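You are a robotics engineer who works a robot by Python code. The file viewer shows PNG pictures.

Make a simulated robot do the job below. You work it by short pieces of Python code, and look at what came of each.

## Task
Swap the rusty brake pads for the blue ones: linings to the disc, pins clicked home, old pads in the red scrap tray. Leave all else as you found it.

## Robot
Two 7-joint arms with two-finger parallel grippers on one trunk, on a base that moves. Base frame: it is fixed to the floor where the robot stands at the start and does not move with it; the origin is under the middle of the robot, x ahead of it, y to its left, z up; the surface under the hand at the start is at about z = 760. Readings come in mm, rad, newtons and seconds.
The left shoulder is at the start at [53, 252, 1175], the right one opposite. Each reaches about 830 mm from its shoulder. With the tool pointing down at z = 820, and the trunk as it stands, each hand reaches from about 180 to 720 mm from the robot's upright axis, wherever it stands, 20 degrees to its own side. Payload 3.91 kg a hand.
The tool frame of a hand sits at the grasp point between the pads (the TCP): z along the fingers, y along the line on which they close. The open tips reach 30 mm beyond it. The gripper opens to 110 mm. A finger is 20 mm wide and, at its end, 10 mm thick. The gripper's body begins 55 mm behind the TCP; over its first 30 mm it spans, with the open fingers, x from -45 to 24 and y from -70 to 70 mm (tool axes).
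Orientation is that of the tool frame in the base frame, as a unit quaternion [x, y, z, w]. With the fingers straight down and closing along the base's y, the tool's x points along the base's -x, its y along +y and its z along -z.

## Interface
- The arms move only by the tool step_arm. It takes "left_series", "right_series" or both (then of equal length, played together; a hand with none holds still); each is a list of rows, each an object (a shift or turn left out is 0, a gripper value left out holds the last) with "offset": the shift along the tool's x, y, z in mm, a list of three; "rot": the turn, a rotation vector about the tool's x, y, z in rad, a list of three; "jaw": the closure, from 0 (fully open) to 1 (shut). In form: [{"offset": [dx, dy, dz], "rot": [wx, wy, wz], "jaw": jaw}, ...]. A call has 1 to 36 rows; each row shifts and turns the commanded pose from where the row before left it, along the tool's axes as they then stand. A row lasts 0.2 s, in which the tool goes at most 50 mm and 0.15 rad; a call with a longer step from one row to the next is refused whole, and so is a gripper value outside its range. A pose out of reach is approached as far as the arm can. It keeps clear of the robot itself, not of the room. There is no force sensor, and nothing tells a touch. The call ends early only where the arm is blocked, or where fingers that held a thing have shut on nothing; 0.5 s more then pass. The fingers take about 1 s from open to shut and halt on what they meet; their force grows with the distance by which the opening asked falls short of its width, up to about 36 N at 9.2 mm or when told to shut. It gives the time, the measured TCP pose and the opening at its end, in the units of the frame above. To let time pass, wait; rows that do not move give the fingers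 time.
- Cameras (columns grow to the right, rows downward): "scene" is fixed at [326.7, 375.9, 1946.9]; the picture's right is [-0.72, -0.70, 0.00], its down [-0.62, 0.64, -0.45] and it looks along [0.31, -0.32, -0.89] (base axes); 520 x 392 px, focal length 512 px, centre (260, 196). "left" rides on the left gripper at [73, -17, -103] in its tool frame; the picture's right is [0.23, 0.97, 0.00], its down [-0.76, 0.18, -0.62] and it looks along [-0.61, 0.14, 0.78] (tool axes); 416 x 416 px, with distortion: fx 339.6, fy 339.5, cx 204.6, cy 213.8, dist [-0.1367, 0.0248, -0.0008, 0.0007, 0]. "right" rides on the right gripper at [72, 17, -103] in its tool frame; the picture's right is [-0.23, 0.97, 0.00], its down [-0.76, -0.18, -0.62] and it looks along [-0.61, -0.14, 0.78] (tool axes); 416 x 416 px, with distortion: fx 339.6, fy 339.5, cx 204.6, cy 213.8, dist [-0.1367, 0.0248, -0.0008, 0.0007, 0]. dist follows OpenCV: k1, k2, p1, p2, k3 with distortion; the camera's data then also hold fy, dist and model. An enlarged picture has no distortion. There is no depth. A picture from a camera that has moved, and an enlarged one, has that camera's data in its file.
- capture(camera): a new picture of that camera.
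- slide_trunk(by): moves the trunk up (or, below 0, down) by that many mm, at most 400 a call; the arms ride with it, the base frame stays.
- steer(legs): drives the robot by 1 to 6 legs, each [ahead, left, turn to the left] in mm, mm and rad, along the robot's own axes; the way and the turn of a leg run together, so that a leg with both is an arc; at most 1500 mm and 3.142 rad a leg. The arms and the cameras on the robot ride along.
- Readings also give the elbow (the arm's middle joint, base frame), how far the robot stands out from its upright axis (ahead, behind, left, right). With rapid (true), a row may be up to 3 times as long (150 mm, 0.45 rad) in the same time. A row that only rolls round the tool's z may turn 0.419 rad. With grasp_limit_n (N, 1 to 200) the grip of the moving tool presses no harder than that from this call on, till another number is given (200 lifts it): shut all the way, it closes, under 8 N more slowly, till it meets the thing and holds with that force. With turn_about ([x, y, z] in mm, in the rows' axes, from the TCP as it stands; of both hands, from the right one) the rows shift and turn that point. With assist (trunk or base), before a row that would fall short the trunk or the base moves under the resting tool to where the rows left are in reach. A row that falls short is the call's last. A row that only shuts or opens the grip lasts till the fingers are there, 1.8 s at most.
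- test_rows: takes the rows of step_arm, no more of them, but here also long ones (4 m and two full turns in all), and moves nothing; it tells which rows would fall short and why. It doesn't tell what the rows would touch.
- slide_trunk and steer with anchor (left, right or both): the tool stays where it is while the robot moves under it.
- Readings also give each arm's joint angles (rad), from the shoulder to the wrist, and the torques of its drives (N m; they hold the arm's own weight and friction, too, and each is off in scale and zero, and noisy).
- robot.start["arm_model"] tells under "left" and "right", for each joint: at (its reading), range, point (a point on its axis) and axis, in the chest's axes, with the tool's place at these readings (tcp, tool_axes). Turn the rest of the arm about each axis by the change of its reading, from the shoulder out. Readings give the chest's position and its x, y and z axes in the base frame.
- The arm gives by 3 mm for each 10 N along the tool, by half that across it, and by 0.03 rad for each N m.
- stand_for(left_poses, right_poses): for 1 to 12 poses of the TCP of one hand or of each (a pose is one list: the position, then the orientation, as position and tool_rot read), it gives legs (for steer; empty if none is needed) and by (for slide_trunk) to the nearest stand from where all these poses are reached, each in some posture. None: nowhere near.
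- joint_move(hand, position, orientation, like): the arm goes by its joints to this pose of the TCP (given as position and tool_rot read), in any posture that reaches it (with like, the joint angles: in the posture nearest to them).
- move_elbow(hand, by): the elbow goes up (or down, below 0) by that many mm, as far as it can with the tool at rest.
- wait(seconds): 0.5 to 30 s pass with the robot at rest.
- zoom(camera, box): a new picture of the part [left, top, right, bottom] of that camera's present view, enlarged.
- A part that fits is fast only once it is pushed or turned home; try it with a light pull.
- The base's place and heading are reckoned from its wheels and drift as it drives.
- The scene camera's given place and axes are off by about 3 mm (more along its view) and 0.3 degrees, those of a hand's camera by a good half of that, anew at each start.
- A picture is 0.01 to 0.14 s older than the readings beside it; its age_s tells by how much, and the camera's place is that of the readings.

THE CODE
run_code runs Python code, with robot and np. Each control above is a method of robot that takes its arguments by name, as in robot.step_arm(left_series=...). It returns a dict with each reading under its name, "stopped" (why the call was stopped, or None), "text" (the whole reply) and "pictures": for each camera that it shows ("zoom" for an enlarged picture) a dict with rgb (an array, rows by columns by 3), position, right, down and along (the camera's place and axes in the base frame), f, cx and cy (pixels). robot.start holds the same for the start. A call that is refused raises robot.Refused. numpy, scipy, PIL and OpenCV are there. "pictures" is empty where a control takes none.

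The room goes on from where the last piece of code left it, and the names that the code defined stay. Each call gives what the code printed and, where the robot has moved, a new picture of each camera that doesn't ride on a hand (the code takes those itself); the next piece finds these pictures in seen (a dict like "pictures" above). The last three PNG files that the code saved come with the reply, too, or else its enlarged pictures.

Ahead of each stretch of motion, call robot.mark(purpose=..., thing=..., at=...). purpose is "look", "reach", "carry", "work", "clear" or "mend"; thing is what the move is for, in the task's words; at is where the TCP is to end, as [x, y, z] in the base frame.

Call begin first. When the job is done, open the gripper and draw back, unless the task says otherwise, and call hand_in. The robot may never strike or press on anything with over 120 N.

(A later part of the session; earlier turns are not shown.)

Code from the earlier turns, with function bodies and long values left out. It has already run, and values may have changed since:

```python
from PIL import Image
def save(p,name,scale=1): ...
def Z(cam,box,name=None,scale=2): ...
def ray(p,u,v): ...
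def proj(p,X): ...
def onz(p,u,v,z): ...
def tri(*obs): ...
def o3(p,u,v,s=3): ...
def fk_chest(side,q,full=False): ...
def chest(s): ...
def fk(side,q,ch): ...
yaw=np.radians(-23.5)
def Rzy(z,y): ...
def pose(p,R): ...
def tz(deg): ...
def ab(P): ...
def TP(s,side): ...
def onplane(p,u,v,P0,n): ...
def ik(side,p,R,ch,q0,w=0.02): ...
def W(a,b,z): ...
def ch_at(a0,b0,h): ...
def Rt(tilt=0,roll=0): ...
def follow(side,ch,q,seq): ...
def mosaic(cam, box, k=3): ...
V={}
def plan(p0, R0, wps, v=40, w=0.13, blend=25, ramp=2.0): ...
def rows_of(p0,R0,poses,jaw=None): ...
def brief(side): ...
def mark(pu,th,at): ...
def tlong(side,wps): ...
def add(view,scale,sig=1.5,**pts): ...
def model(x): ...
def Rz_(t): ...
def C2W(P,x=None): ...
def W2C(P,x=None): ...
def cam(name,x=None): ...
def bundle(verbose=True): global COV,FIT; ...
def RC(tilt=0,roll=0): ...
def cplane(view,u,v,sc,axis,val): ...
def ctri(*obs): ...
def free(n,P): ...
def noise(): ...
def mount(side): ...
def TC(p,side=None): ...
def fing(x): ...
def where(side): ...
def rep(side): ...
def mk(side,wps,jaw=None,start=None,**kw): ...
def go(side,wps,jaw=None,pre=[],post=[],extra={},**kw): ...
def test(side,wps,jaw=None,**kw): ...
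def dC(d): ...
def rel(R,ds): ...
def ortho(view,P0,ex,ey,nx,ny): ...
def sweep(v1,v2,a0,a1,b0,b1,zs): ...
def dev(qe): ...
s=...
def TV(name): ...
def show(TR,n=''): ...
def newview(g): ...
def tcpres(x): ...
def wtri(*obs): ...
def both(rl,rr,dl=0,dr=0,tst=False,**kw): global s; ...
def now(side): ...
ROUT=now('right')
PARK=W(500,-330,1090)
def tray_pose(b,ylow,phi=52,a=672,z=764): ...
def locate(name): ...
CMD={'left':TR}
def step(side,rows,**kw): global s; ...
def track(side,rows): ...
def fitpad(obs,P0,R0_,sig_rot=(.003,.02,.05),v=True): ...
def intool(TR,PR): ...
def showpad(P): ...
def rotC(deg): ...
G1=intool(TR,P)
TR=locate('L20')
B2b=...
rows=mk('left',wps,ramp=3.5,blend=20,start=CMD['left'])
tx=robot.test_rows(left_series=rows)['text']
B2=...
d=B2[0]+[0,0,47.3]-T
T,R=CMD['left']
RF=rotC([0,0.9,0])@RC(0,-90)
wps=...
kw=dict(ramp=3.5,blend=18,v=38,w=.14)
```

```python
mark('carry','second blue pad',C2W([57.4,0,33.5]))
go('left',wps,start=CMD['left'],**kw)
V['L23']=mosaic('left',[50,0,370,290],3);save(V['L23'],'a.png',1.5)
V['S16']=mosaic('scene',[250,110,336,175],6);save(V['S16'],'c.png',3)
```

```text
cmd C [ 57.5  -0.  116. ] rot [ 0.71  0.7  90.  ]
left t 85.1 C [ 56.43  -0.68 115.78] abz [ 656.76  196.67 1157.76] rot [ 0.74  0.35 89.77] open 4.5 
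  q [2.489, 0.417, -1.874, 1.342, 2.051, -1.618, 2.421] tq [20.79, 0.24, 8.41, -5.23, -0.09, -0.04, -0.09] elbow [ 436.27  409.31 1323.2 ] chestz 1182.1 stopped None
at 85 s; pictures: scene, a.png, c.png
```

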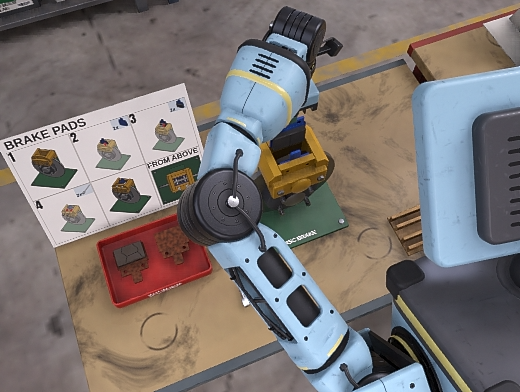

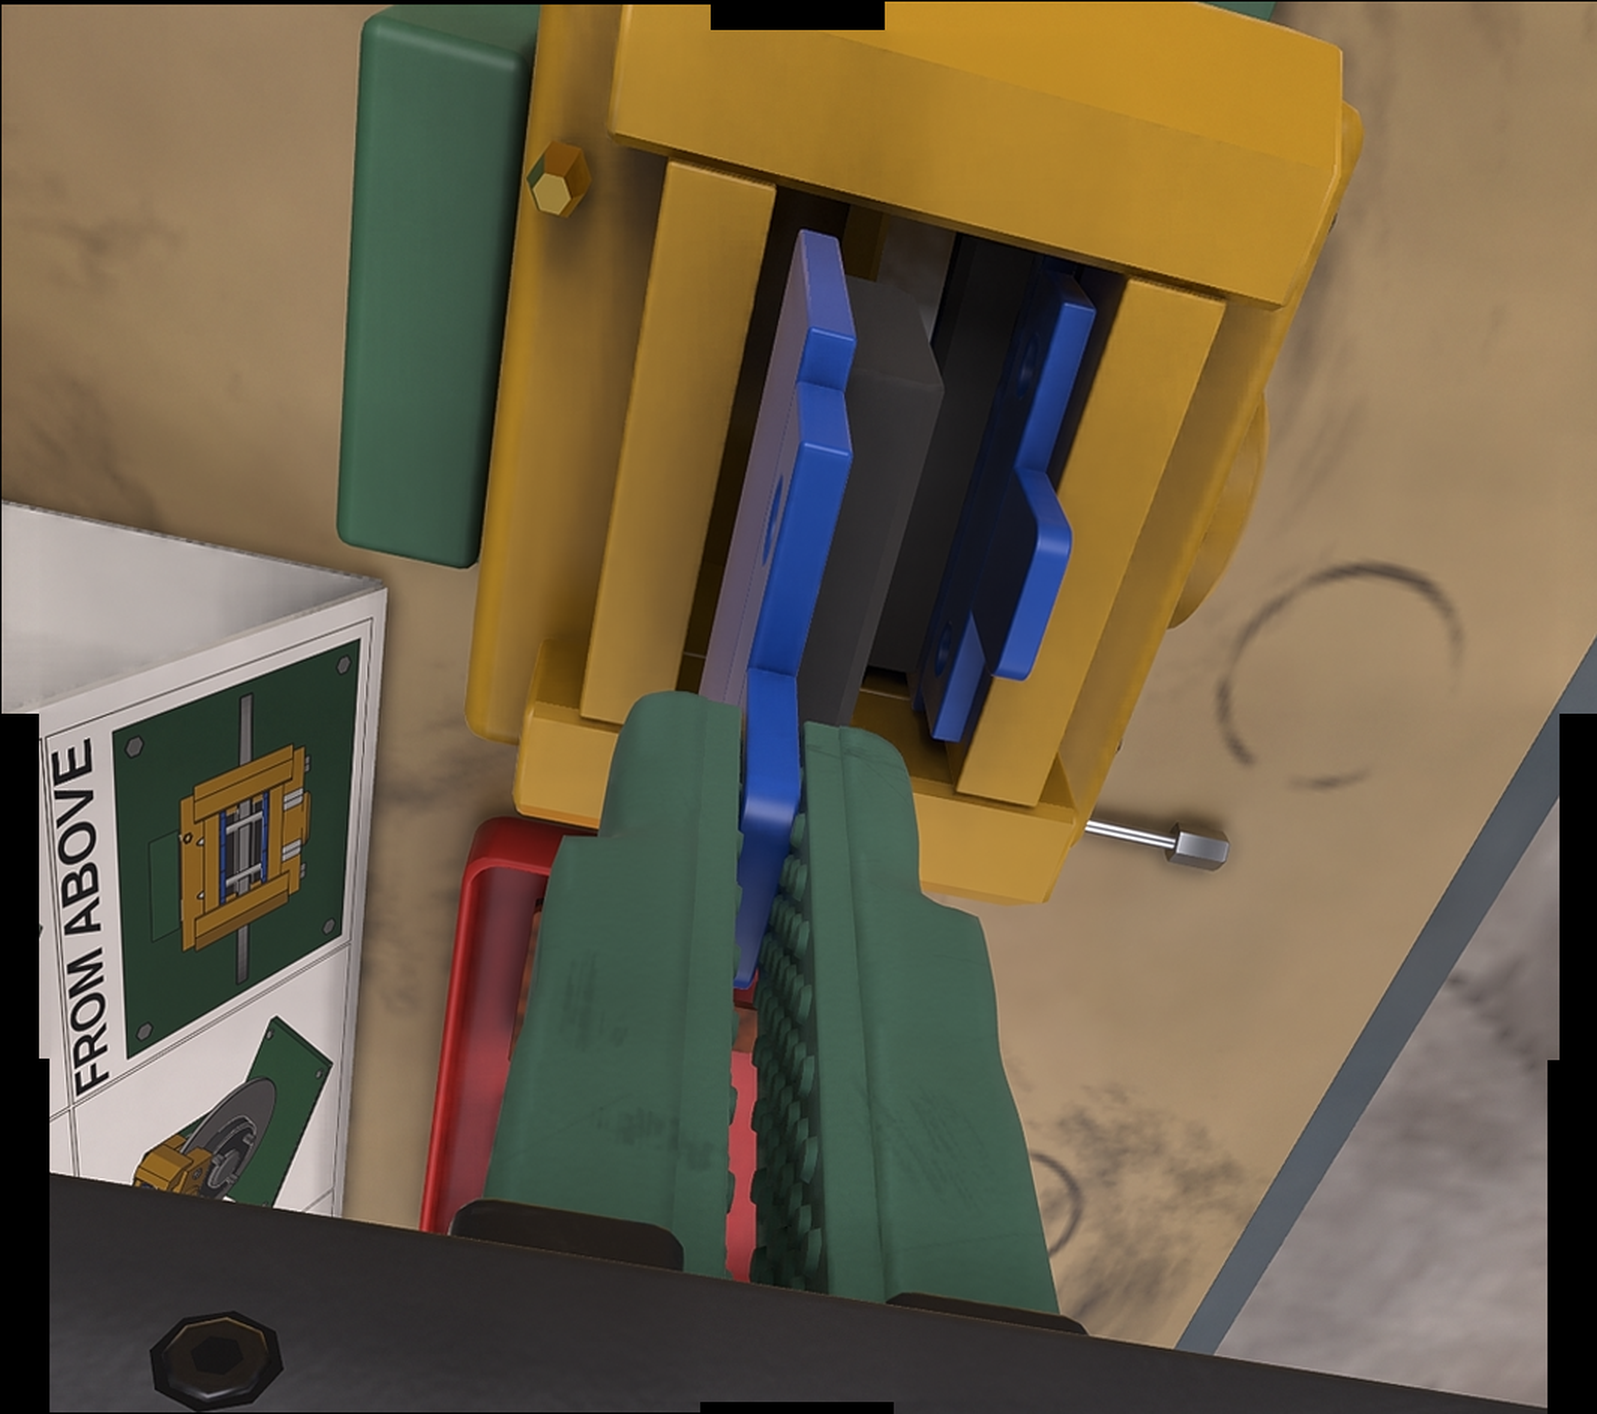

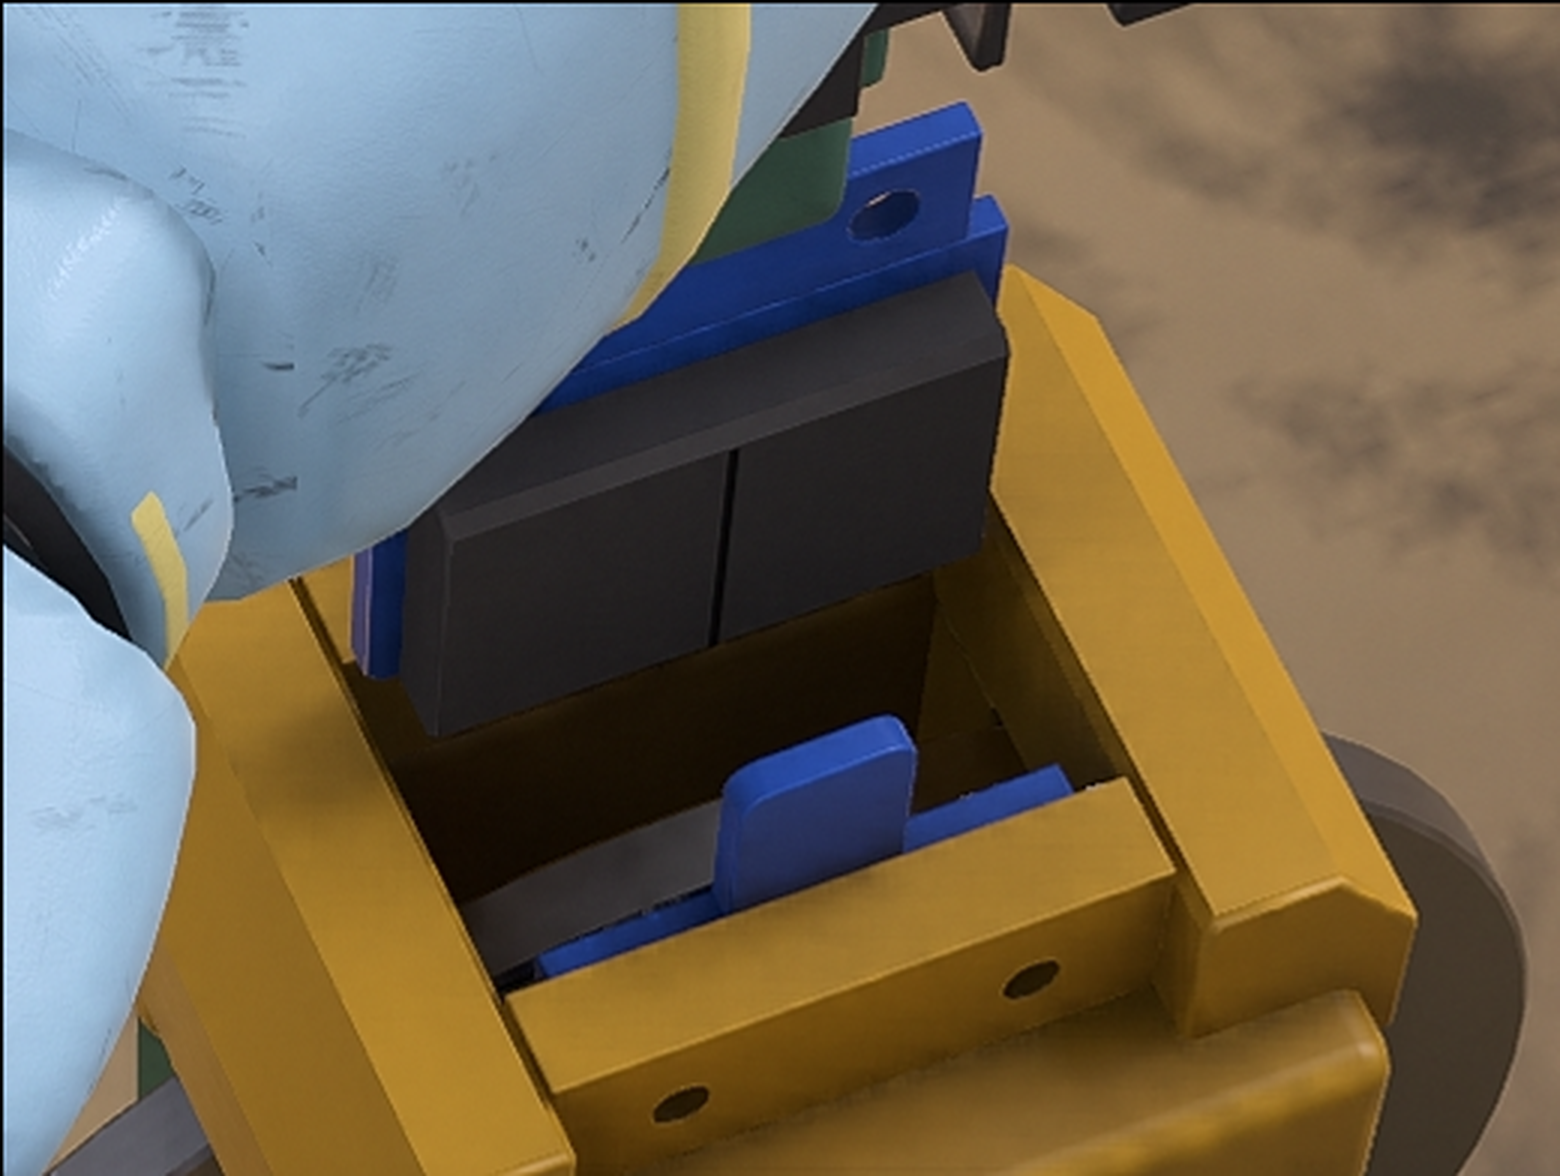

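```python
add('L23',1.5,rBR=(668,161),rFR=(775,188),BR=(1129,279),FR=(1225,301),rBL=(581,718),BL=(956,793),FL=(1035,807),nip=(550,193))
TR=locate('L23')
RP=Rz_(yaw+FIT['cyaw']+np.pi)
hand2=dict(shLb=(801,443),shLf=(852,454),loLb=(808,326),loLf=(855,338),tbLb=(749,669),tbLf=(797,674),boLb=(801,229),boLf=(837,237))
P=fitpad([('L23',1.5,hand2),('S16',3,dict(shLf=(981,133),shLb=(966,101),loLf=(1008,226),loLb=(992,195),hoLf=(884,214),boRf=(366,676),boRb=(351,645)))],C2W([57,0,68]),RP,sig_rot=(.01,.02,.01))
def showpad2(P): showpad((P[0],P[1]@Rz_(np.pi)))
showpad2(P);G2=intool(TR,P);print(G2[0])
N=fitpad([('L23',1.5,dict(shRf=(1063,302),shRb=(1095,310),shLf=(931,738),shLb=(958,742),hoRf=(1026,365),hoLf=(943,650))),('S16',3,dict(shRf=(1058,764),shLf=(535,957)))],C2W([17,0,-14]),Rz_(yaw+FIT['cyaw']),sig_rot=(.01,.02,.02));showpad(N)
```

```text
[ 0.5  0.7 -0.2  0.7  0.3  0.2  0.6  2.  -1.  -0.8 -0.2 -1.1  0.3  0.  -0.5 -1.5]
L23 C [ 56.34   0.13 115.81] rot [ 0.76  0.34 89.7 ]
[-0.8 -0.5 -0.9 -0.2 -0.1  1.2 -0.5  0.6  0.6 -2.  -0.3  1.1 -0.6  1.1  0.4  1.9  0.8  0.7 -1.3  0.2  0.1  0.6 -1.2 -0.3  1.3  3.4  4.8 -1.4  4.  -2.3  0.1
 -0.6  0.7] sd [0.09 0.06 0.13 0.13 0.11 0.15]
pad holes [55.63  1.22 67.18] bottom [54.94  1.14  9.18] rot [-0.07  0.68  0.4 ]
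[-0.86  0.12 48.65]
[-0.2  0.   0.7 -0.2 -0.1 -0.4  0.6  0.5  0.3  0.1 -0.5 -0.6 -1.3  0.1  0.4 -0.4 -0.2  0.   0.8] sd [0.12 0.1  0.18 0.27 0.82 0.14]
pad holes [ 17.28  -0.57 -14.11] bottom [ 17.26  -0.69 -72.11] rot [-0.12  0.03  0.86]
at 85 s; pictures: none, as the robot has not moved
```

```python
T,R=CMD['left'];R2=rotC([0,-0.6,-0.3])@R
go('left',[(T+dC([0.6,-1.2,-5]),R2),(T+dC([0.7,-1.2,-15]),R2),(T+dC([1.2,-1.2,-31]),R2)],start=CMD['left'],v=8,w=.01,blend=3,ramp=1.5)
V['L24']=mosaic('left',[50,0,370,290],3);save(V['L24'],'a.png',1.5)
V['S17']=mosaic('scene',[250,110,336,175],6);save(V['S17'],'c.png',2)
```

```text
cmd C [58.7 -1.2 85. ] rot [ 0.24  0.23 89.7 ]
left t 86.7 C [58.24 -0.85 85.26] abz [ 658.57  196.5  1127.23] rot [ 0.18  0.15 89.8 ] open 4.5 
  q [2.464, 0.433, -1.911, 1.395, 2.03, -1.541, 2.438] tq [21.31, -0.59, 8.37, -5.57, -0.24, 0.0, -0.17] elbow [ 441.45  418.21 1312.5 ] chestz 1181.0 stopped None
at 87 s; pictures: scene, a.png, c.png
```

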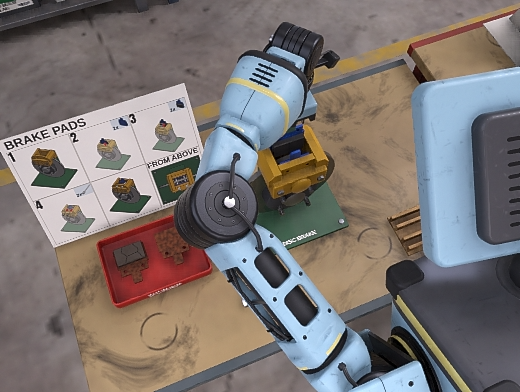

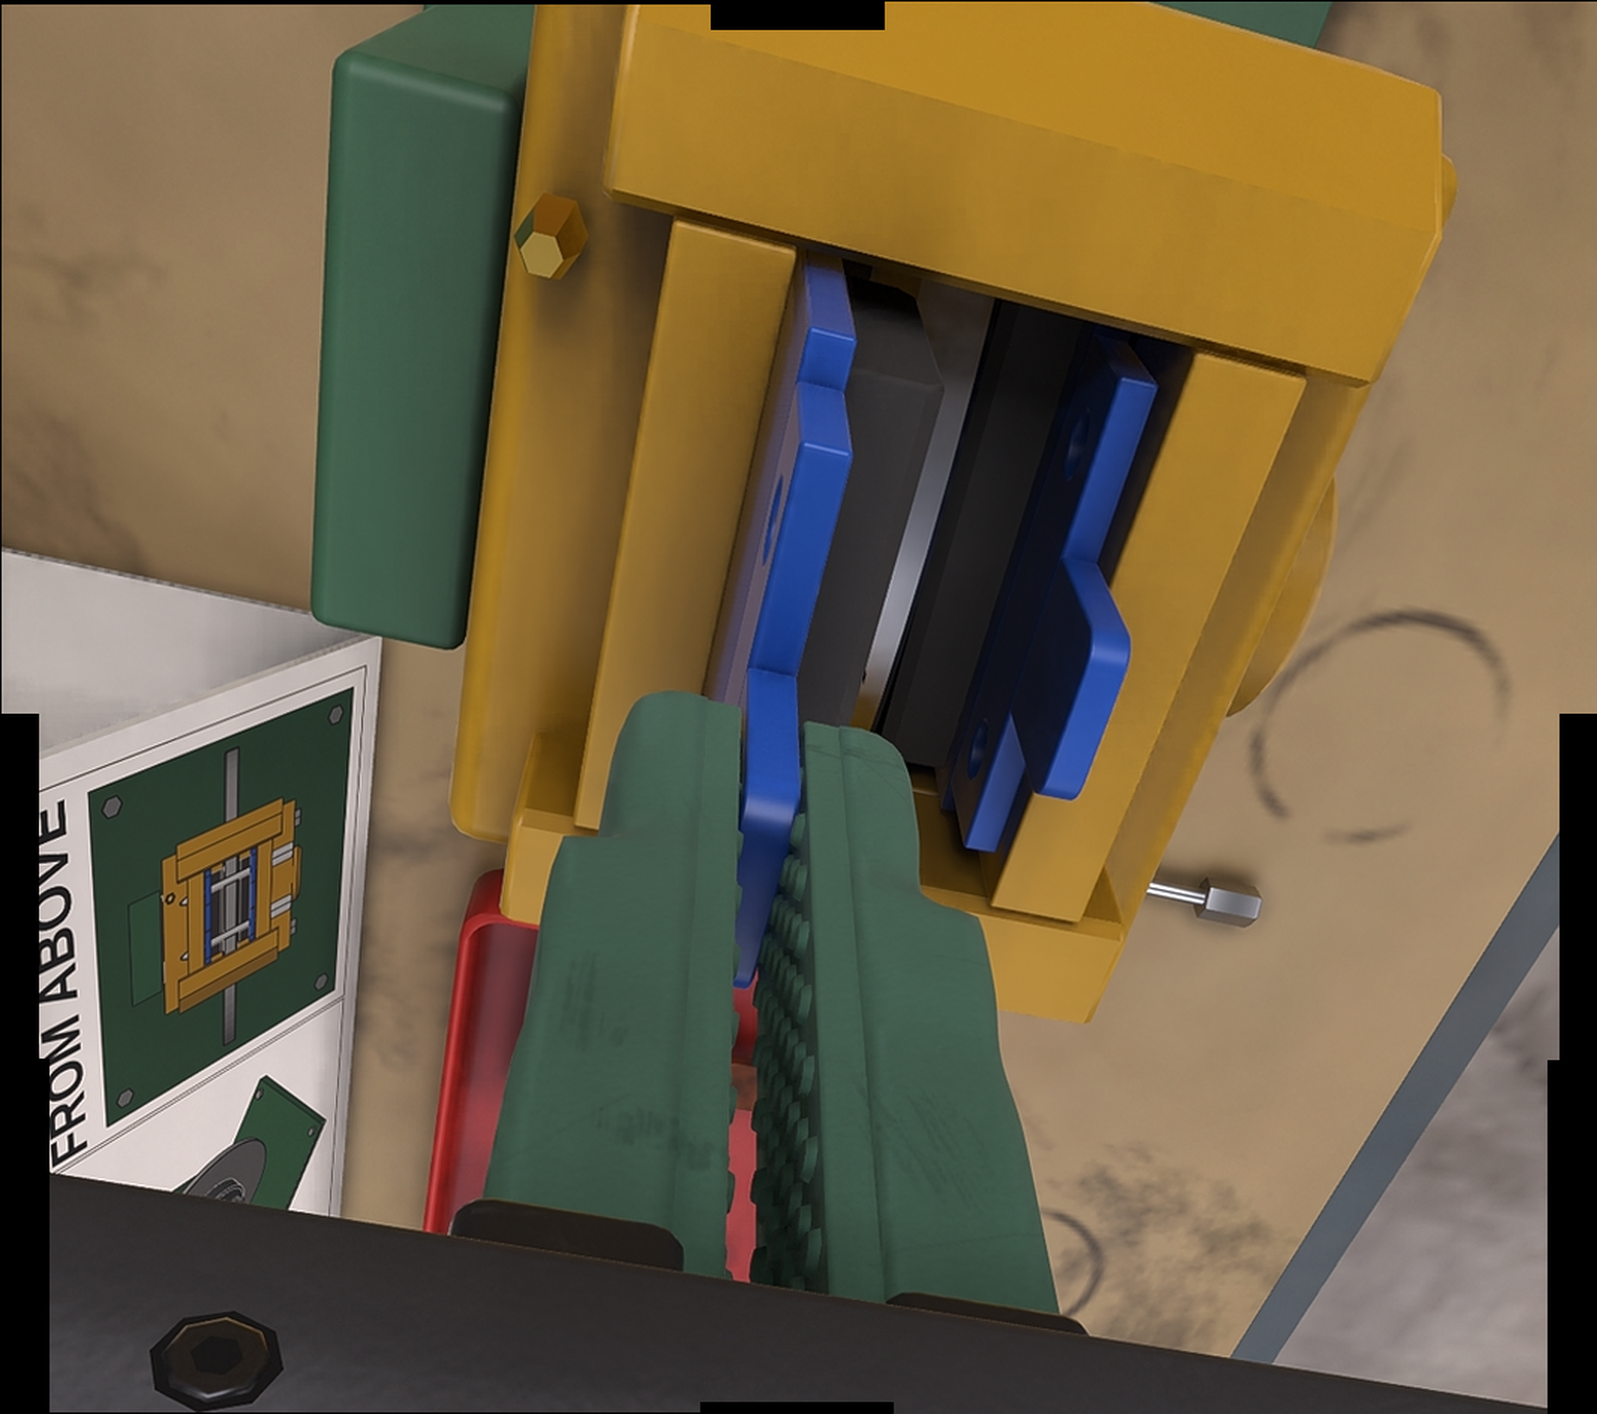

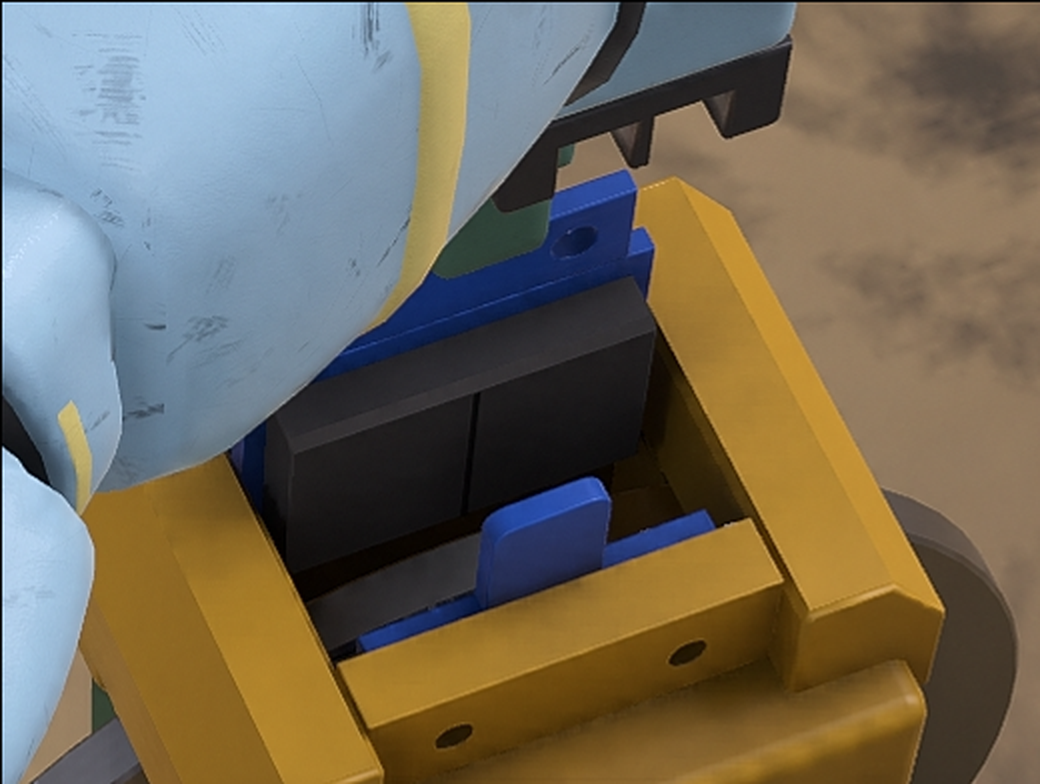

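```python
add('L24',1.5,rBR=(674,220),rFR=(795,250),BR=(1197,352),FR=(1305,378),rBL=(574,825),BL=(992,905),FL=(1079,922),nip=(542,255))
TR=locate('L24');P=(TR[0]+TR[1]@G2[0],TR[1]@G2[1]);showpad2(P)
h=W2C(P[0]);bt=W2C(P[0]+P[1]@[0,0,-58]);d=np.array([57.5,0,0])-(h+bt)/2;print(d[:2])
assert np.abs(d[:2]).max()<1.5
dz=h[2]+14.1;pr=np.array([2,4,7,9,9,8,6,3,1.3]);pr*=dz/pr.sum()
step('left',rel(CMD['left'][1],[[d[0],d[1],-pr[0]]]+[[0,0,-x] for x in pr[1:]]))
V['L25']=mosaic('left',[50,0,370,290],3);save(V['L25'],'a.png',1.5)
```

```text
[ 0.8  0.9  0.4  1.  -0.1  0.3  0.4  1.2  0.3 -0.4 -0.8 -0.5 -0.2 -0.5 -1.  -3. ]
L24 C [57.64 -0.13 84.86] rot [ 0.19  0.16 89.73]
pad holes [57.34  0.74 36.22] bottom [ 57.13   0.41 -21.78] rot [-0.33  0.2   0.43]
[ 0.27 -0.58]
cmd C [58.97 -1.78 34.68] rot [ 0.24  0.23 89.7 ]
left t 88.7 C [56.65 -1.94 35.83] abz [ 656.98  195.42 1077.8 ] rot [ 0.17  0.18 89.68] open 4.5 
  q [2.389, 0.45, -1.93, 1.457, 1.967, -1.459, 2.475] tq [21.93, 0.15, 8.56, -4.93, -0.19, 0.04, -0.19] elbow [ 451.93  419.94 1293.  ] chestz 1181.0 stopped None
at 89 s; pictures: scene, a.png
```

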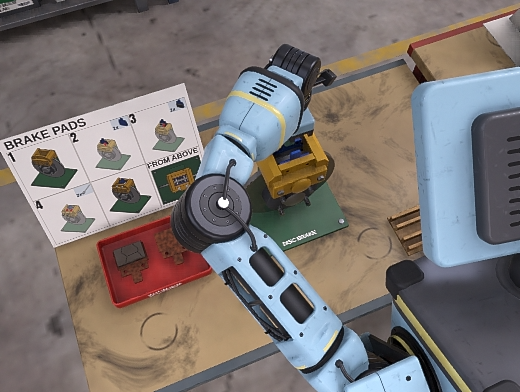

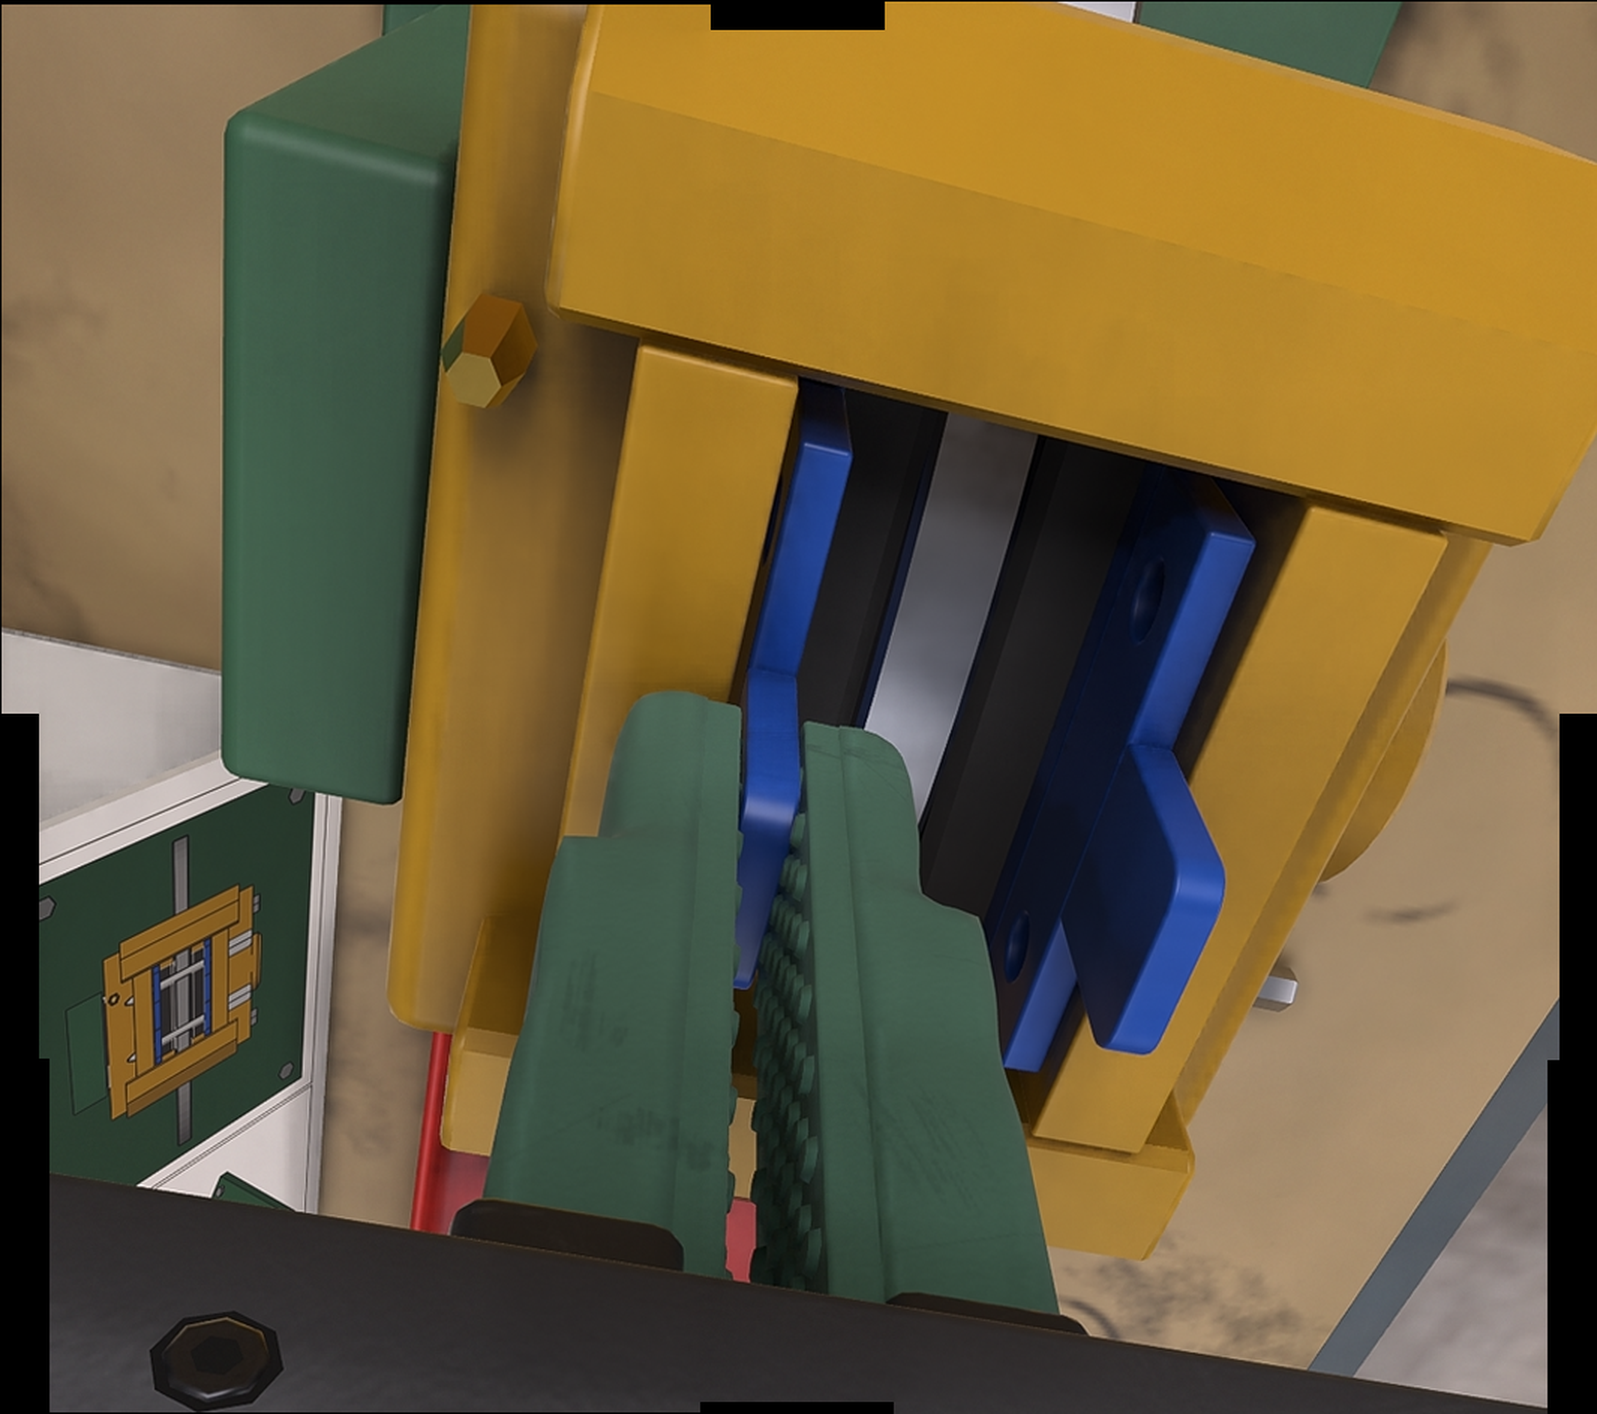

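```python
add('L25',1.5,rBR=(639,345),rFR=(797,384),BR=(1310,506),FR=(1446,538),BL=(1032,1134),FL=(1140,1153),nip=(472,379))
TR=locate('L25');P=(TR[0]+TR[1]@G2[0],TR[1]@G2[1]);showpad2(P)
print('far shoulder',cplane('L25',852,454,1.5,2,-3.9),'near',cplane('L25',1211,532,1.5,2,-3.9),cplane('L25',1256,542,1.5,2,-3.9),cplane('L25',1039,1072,1.5,2,-3.9))
```

```text
[ 0.8  1.7 -0.5  0.4 -0.4  0.   0.3  0.4  0.7  0.1 -0.9 -0.7 -0.3 -2.7]
L25 C [57.02 -1.12 35.29] rot [ 0.15  0.16 89.63]
pad holes [ 56.74  -0.27 -13.36] bottom [ 56.56  -0.63 -71.36] rot [-0.36  0.18  0.33]
far shoulder [ 54.41 -32.86  -3.9 ] near [ 19.84 -33.31  -3.9 ] [ 15.34 -33.35  -3.9 ] [14.38 32.09 -3.9 ]
at 89 s; pictures: none, as the robot has not moved
```

```python
def both(rl,rr,dl=0,dr=0,tst=False,**kw):
    global s
    rl=[{}]*dl+rl;rr=[{}]*dr+rr;n=max(len(rl),len(rr));rl=rl+[{}]*(n-len(rl));rr=rr+[{}]*(n-len(rr))
    if tst: t=robot.test_rows(left_series=rl,right_series=rr)['text'];print(n,t);return t
    s=robot.step_arm(left_series=rl,right_series=rr,**kw);track('left',rl);rep('left');track('right',rr);rep('right')
CMD['right']=(PARK,ROUT[1])
T,R=CMD['left']
wl=[(T+[0,0,55],R),(C2W([-20,130,85]),RC(0,-55)),(W(440,378,930),RC(0,-5)),(W(436,379.5,826),RC(0,0))]
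rl=mk('left',wl,start=CMD['left'],ramp=3.5,blend=20,jaw=[(.5,30)])
wr=[(ROUT[0]+dC([-14,-60,5]),ROUT[1]),(ROUT[0]+dC([-10,0,0]),ROUT[1]),(ROUT[0]+dC([6,0,0]),ROUT[1])]
rr=mk('right',wr,start=CMD['right'],ramp=4,blend=10,v=34)
assert 'every row' in both(rl,rr,dr=4,tst=True)
mark('clear','second blue pad',T+[0,0,55])
step('left',[{'jaw':1-21/110}])
mark('carry','right pin',wr[-1][0])
both(rl,rr,dr=4)
V['R6']=mosaic('right',[90,50,370,290],3);save(V['R6'],'a.png',1.5)
V['S18']=mosaic('scene',[256,125,342,190],6);save(V['S18'],'b.png',3)
V['L26']=mosaic('left',[60,20,330,290],3);save(V['L26'],'c.png',1.5)
```

```text
24 every row is in reach
cmd C [58.97 -1.78 34.68] rot [ 0.24  0.23 89.7 ]
left t 89.3 C [56.76 -1.97 36.06] abz [ 657.1   195.39 1078.03] rot [ 0.11  0.11 89.73] open 20.6 
  q [2.389, 0.45, -1.93, 1.456, 1.965, -1.459, 2.475] tq [20.79, -0.49, 7.58, -4.77, -0.16, -0.05, -0.07] elbow [ 446.49  417.9  1290.4 ] chestz 1181.1 stopped None
cmd C [-165.04  181.3  -215.98] rot [-0. -0. -0.]
left t 94.6 C [-164.76  182.27 -215.24] abz [436.28 380.47 826.74] rot [ 0.23 -0.04  0.15] open 30.8 
  q [1.97, 1.251, -2.162, 2.258, 1.168, -1.131, 1.098] tq [11.25, 0.81, 5.92, 0.27, -0.18, 0.03, -0.14] elbow [ 287.51  609.5  1160.2 ] chestz 1183.5 stopped None
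cmd C [-113.73  -22.27    7.45] rot [ 0.26 -5.3  -0.1 ]
right t 94.6 C [-113.42  -23.46    7.86] abz [ 486.83  174.55 1049.84] rot [ 0.25 -5.27  0.04] open 13.5 
  q [2.321, -0.124, -1.709, 1.59, -1.312, 1.398, -1.459] tq [18.98, 3.54, 6.08, -3.54, -0.08, 0.17, -0.01] elbow [ 465.38 -130.12 1281.2 ] chestz 1183.5 stopped None
at 95 s; pictures: scene, a.png, b.png, c.png
```

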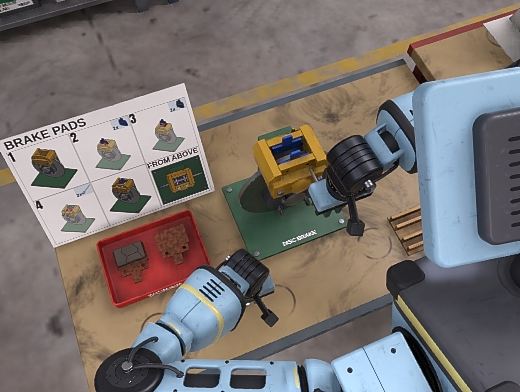

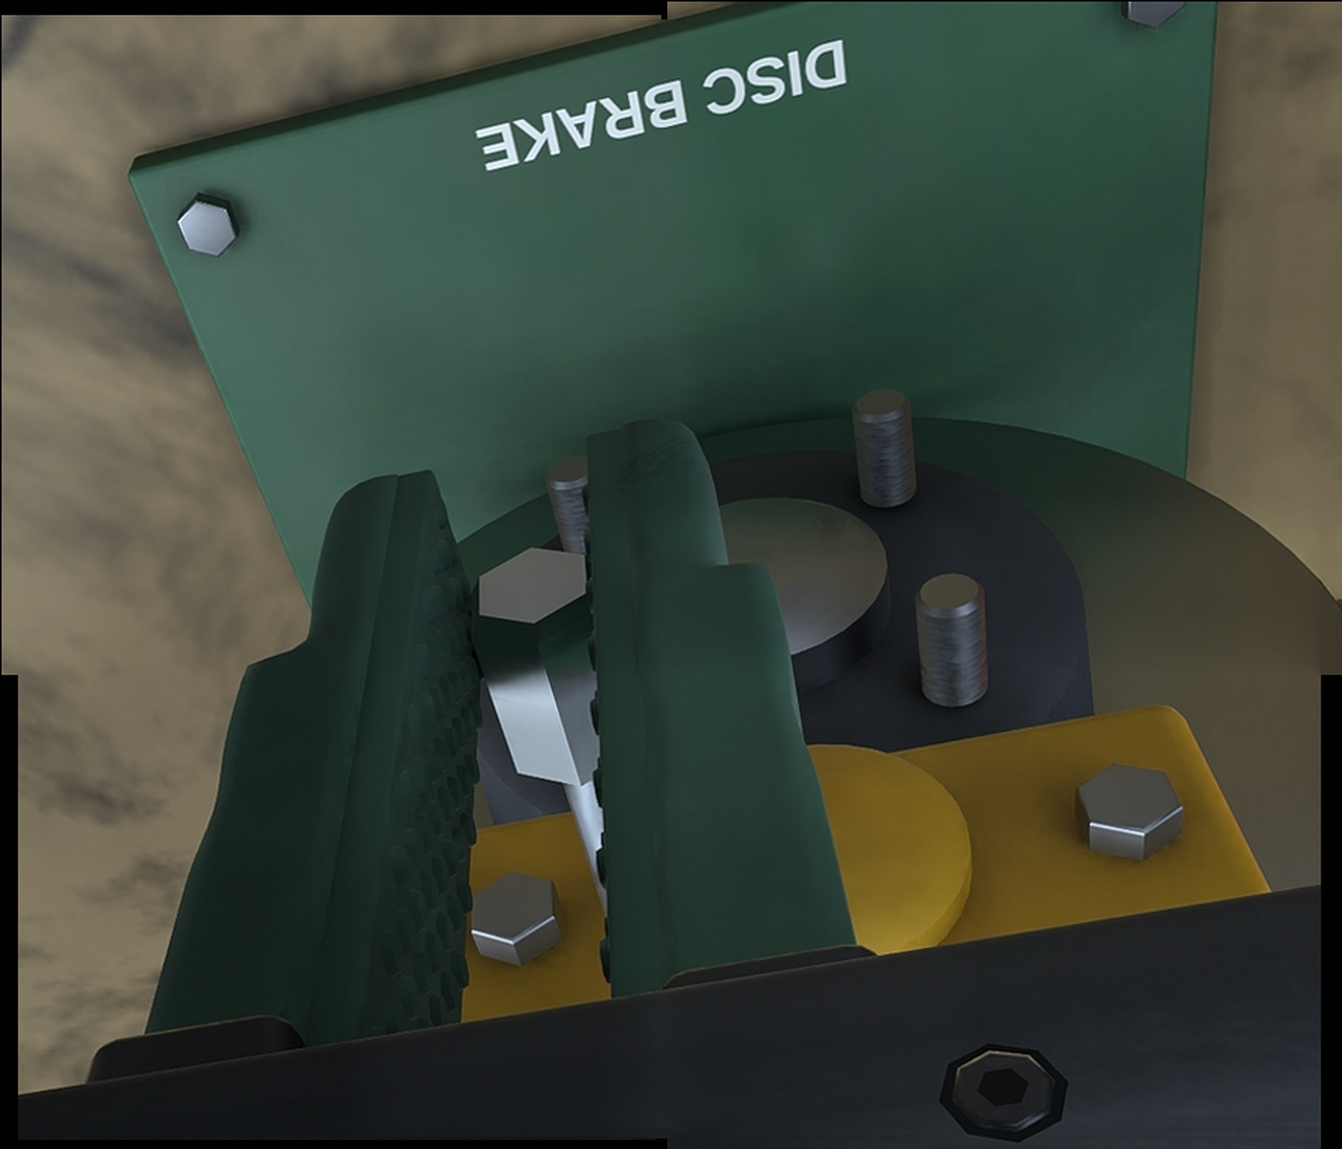

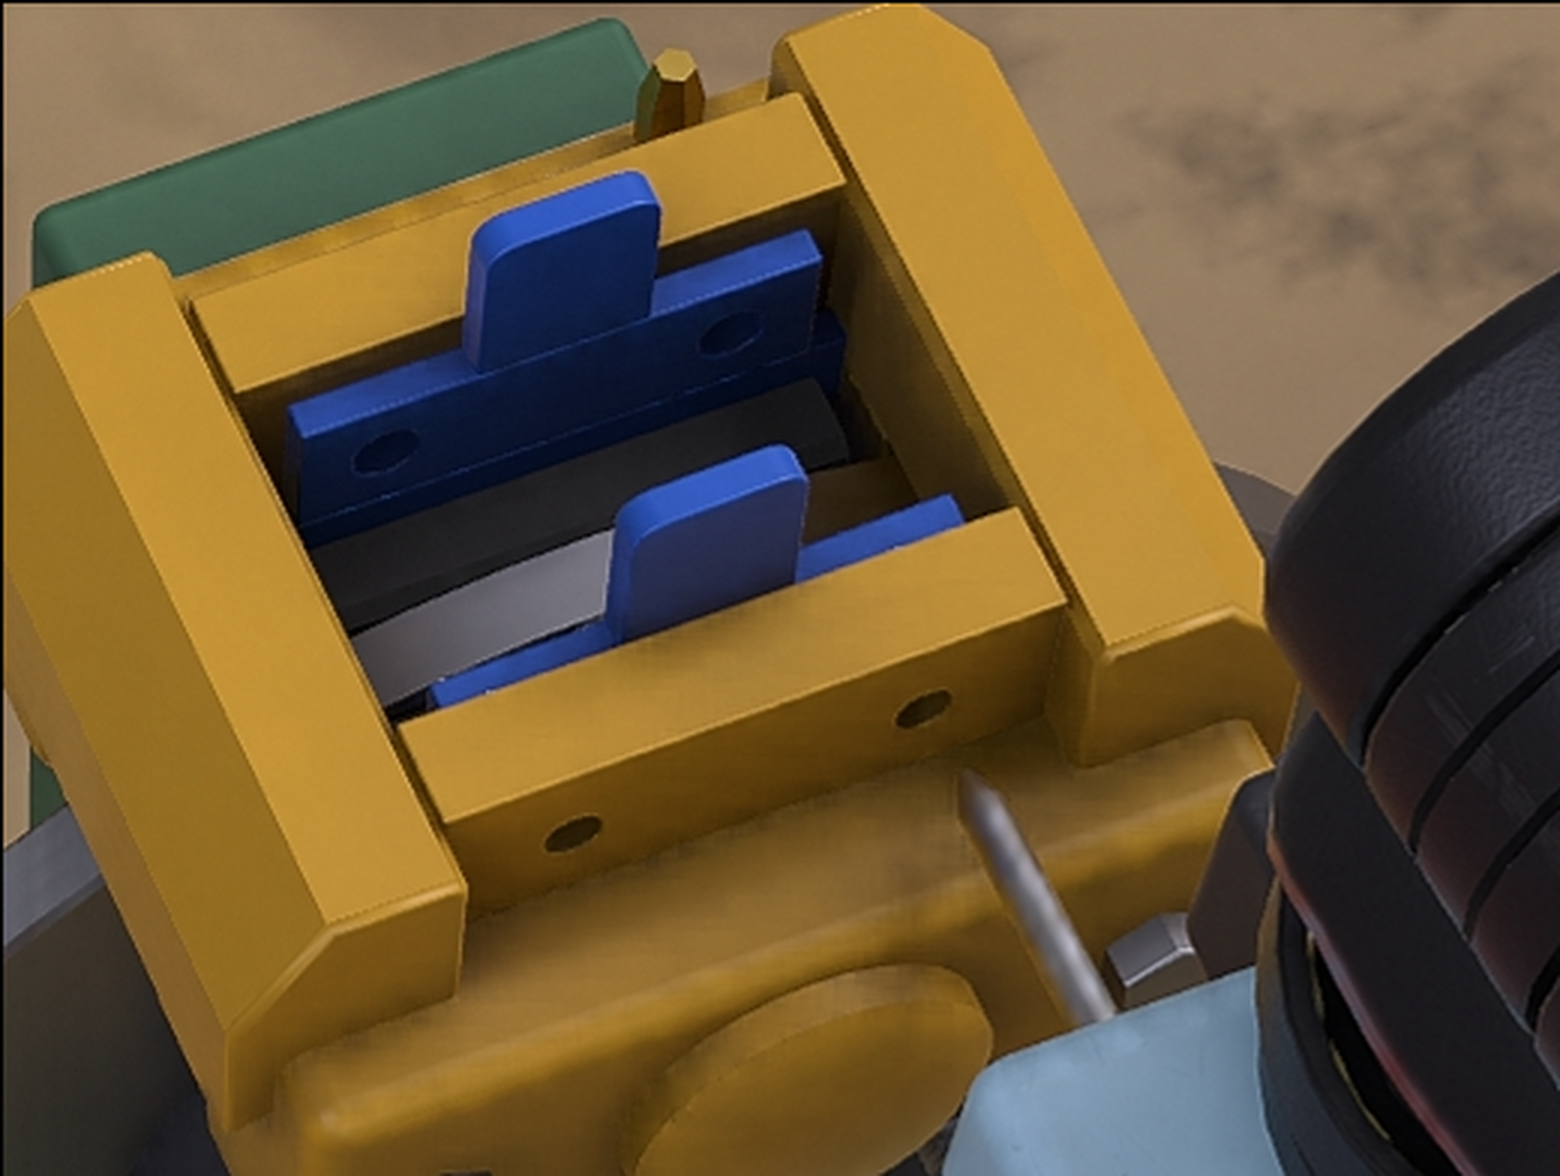

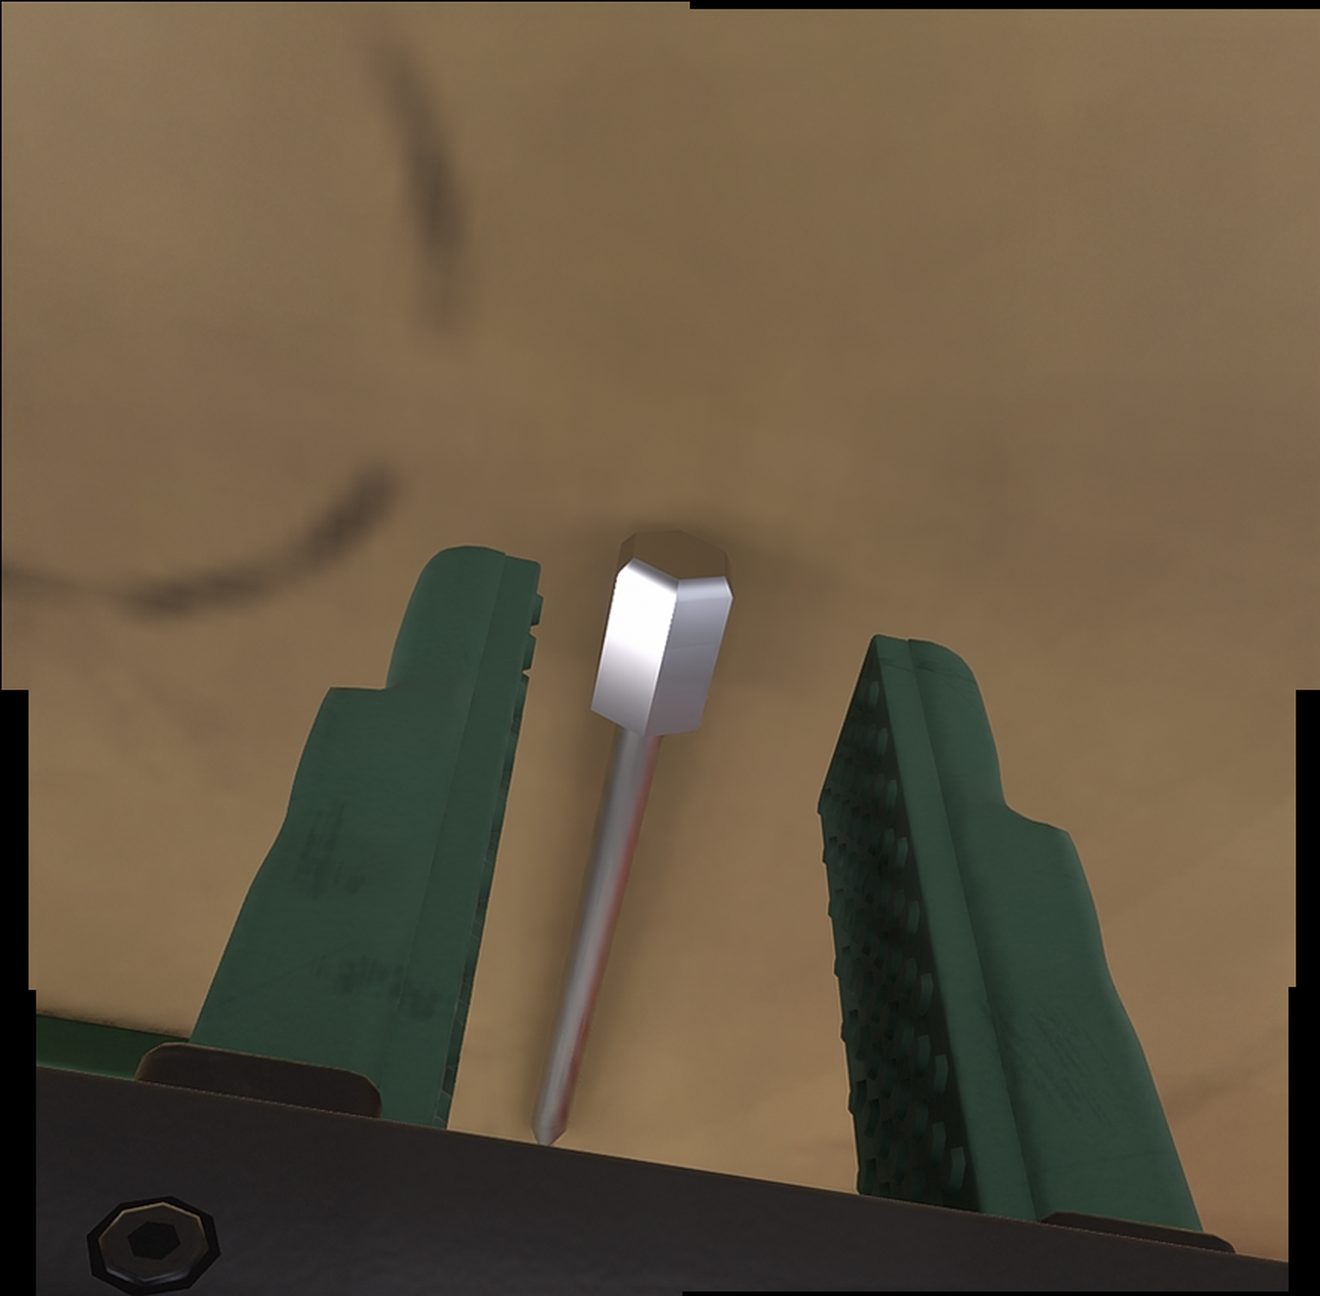

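```python
add('R6',1.5,boFR=(206,227),tD=(847,83),tE=(486,171),sR=(519,965),sL=(1142,859))
T6=locate('R6');T5=locate('R5');T4=locate('R4')
tip5=cplane('S9',979,456,3,2,-13.8);gt=T5[1].T@(C2W(tip5)-T5[0]);print('tip5',tip5,gt)
pred=W2C(T6[0]+T6[1]@gt);print('pred',pred)
print('seen',cplane('S18',965,769,3,0,pred[0]),cplane('S18',965,769,3,1,pred[1]),cplane('S18',965,769,3,2,pred[2]))
print('far pad holes',cplane('S18',386,451,3,0,54.6),cplane('S18',731,333,3,0,54.6),cplane('S18',301,437,3,2,-3.9),cplane('S18',822,259,3,2,-3.9))
a=Image.fromarray(V['S9']['rgb']).crop((290,95,390,245)).resize((700,1050),Image.BICUBIC);b=Image.fromarray(V['S18']['rgb']).crop((290,215,390,365)).resize((700,1050),Image.BICUBIC)
Image.fromarray(np.hstack([a,b])).save('a.png');print(V['S9']['cx'],V['S9']['cy'],V['S18']['cx'],V['S18']['cy'])
```

```text
[-0.4  0.5  0.7  0.6  0.1 -0.2 -0.6  0.4  0.3 -1.3]
R6 C [-113.47  -22.96    8.55] rot [ 0.24 -5.28  0.05]
[-0.3  1.1  1.  -0.   0.2  0.7 -0.5 -1.4 -0.5 -0.1]
R5 C [-119.39  -22.11    8.12] rot [ 0.23 -5.32 -0.07]
[ 0.4  0.3 -0.9 -0.7  0.  -0.2  0.3  0.5 -0.2  0.2  0.4 -0.9 -0.3  0.5]
R4 C [-22.41 -21.43   8.14] rot [ 0.32 -5.19  0.05]
tip5 [-15.29 -21.94 -13.8 ] [-101.63    0.18   31.47]
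pred [ -9.39 -22.57 -13.44]
seen [ -9.39 -22.83 -13.15] [ -9.77 -22.57 -12.35] [ -9.25 -22.92 -13.44]
far pad holes [ 54.6   21.95 -13.28] [ 54.6  -22.07 -13.72] [54.83 32.89 -3.9 ] [ 54.5  -32.88  -3.9 ]
24.024243214180974 306.4092019941999 24.024243214180974 426.43031705171234
at 95 s; pictures: a.png
```

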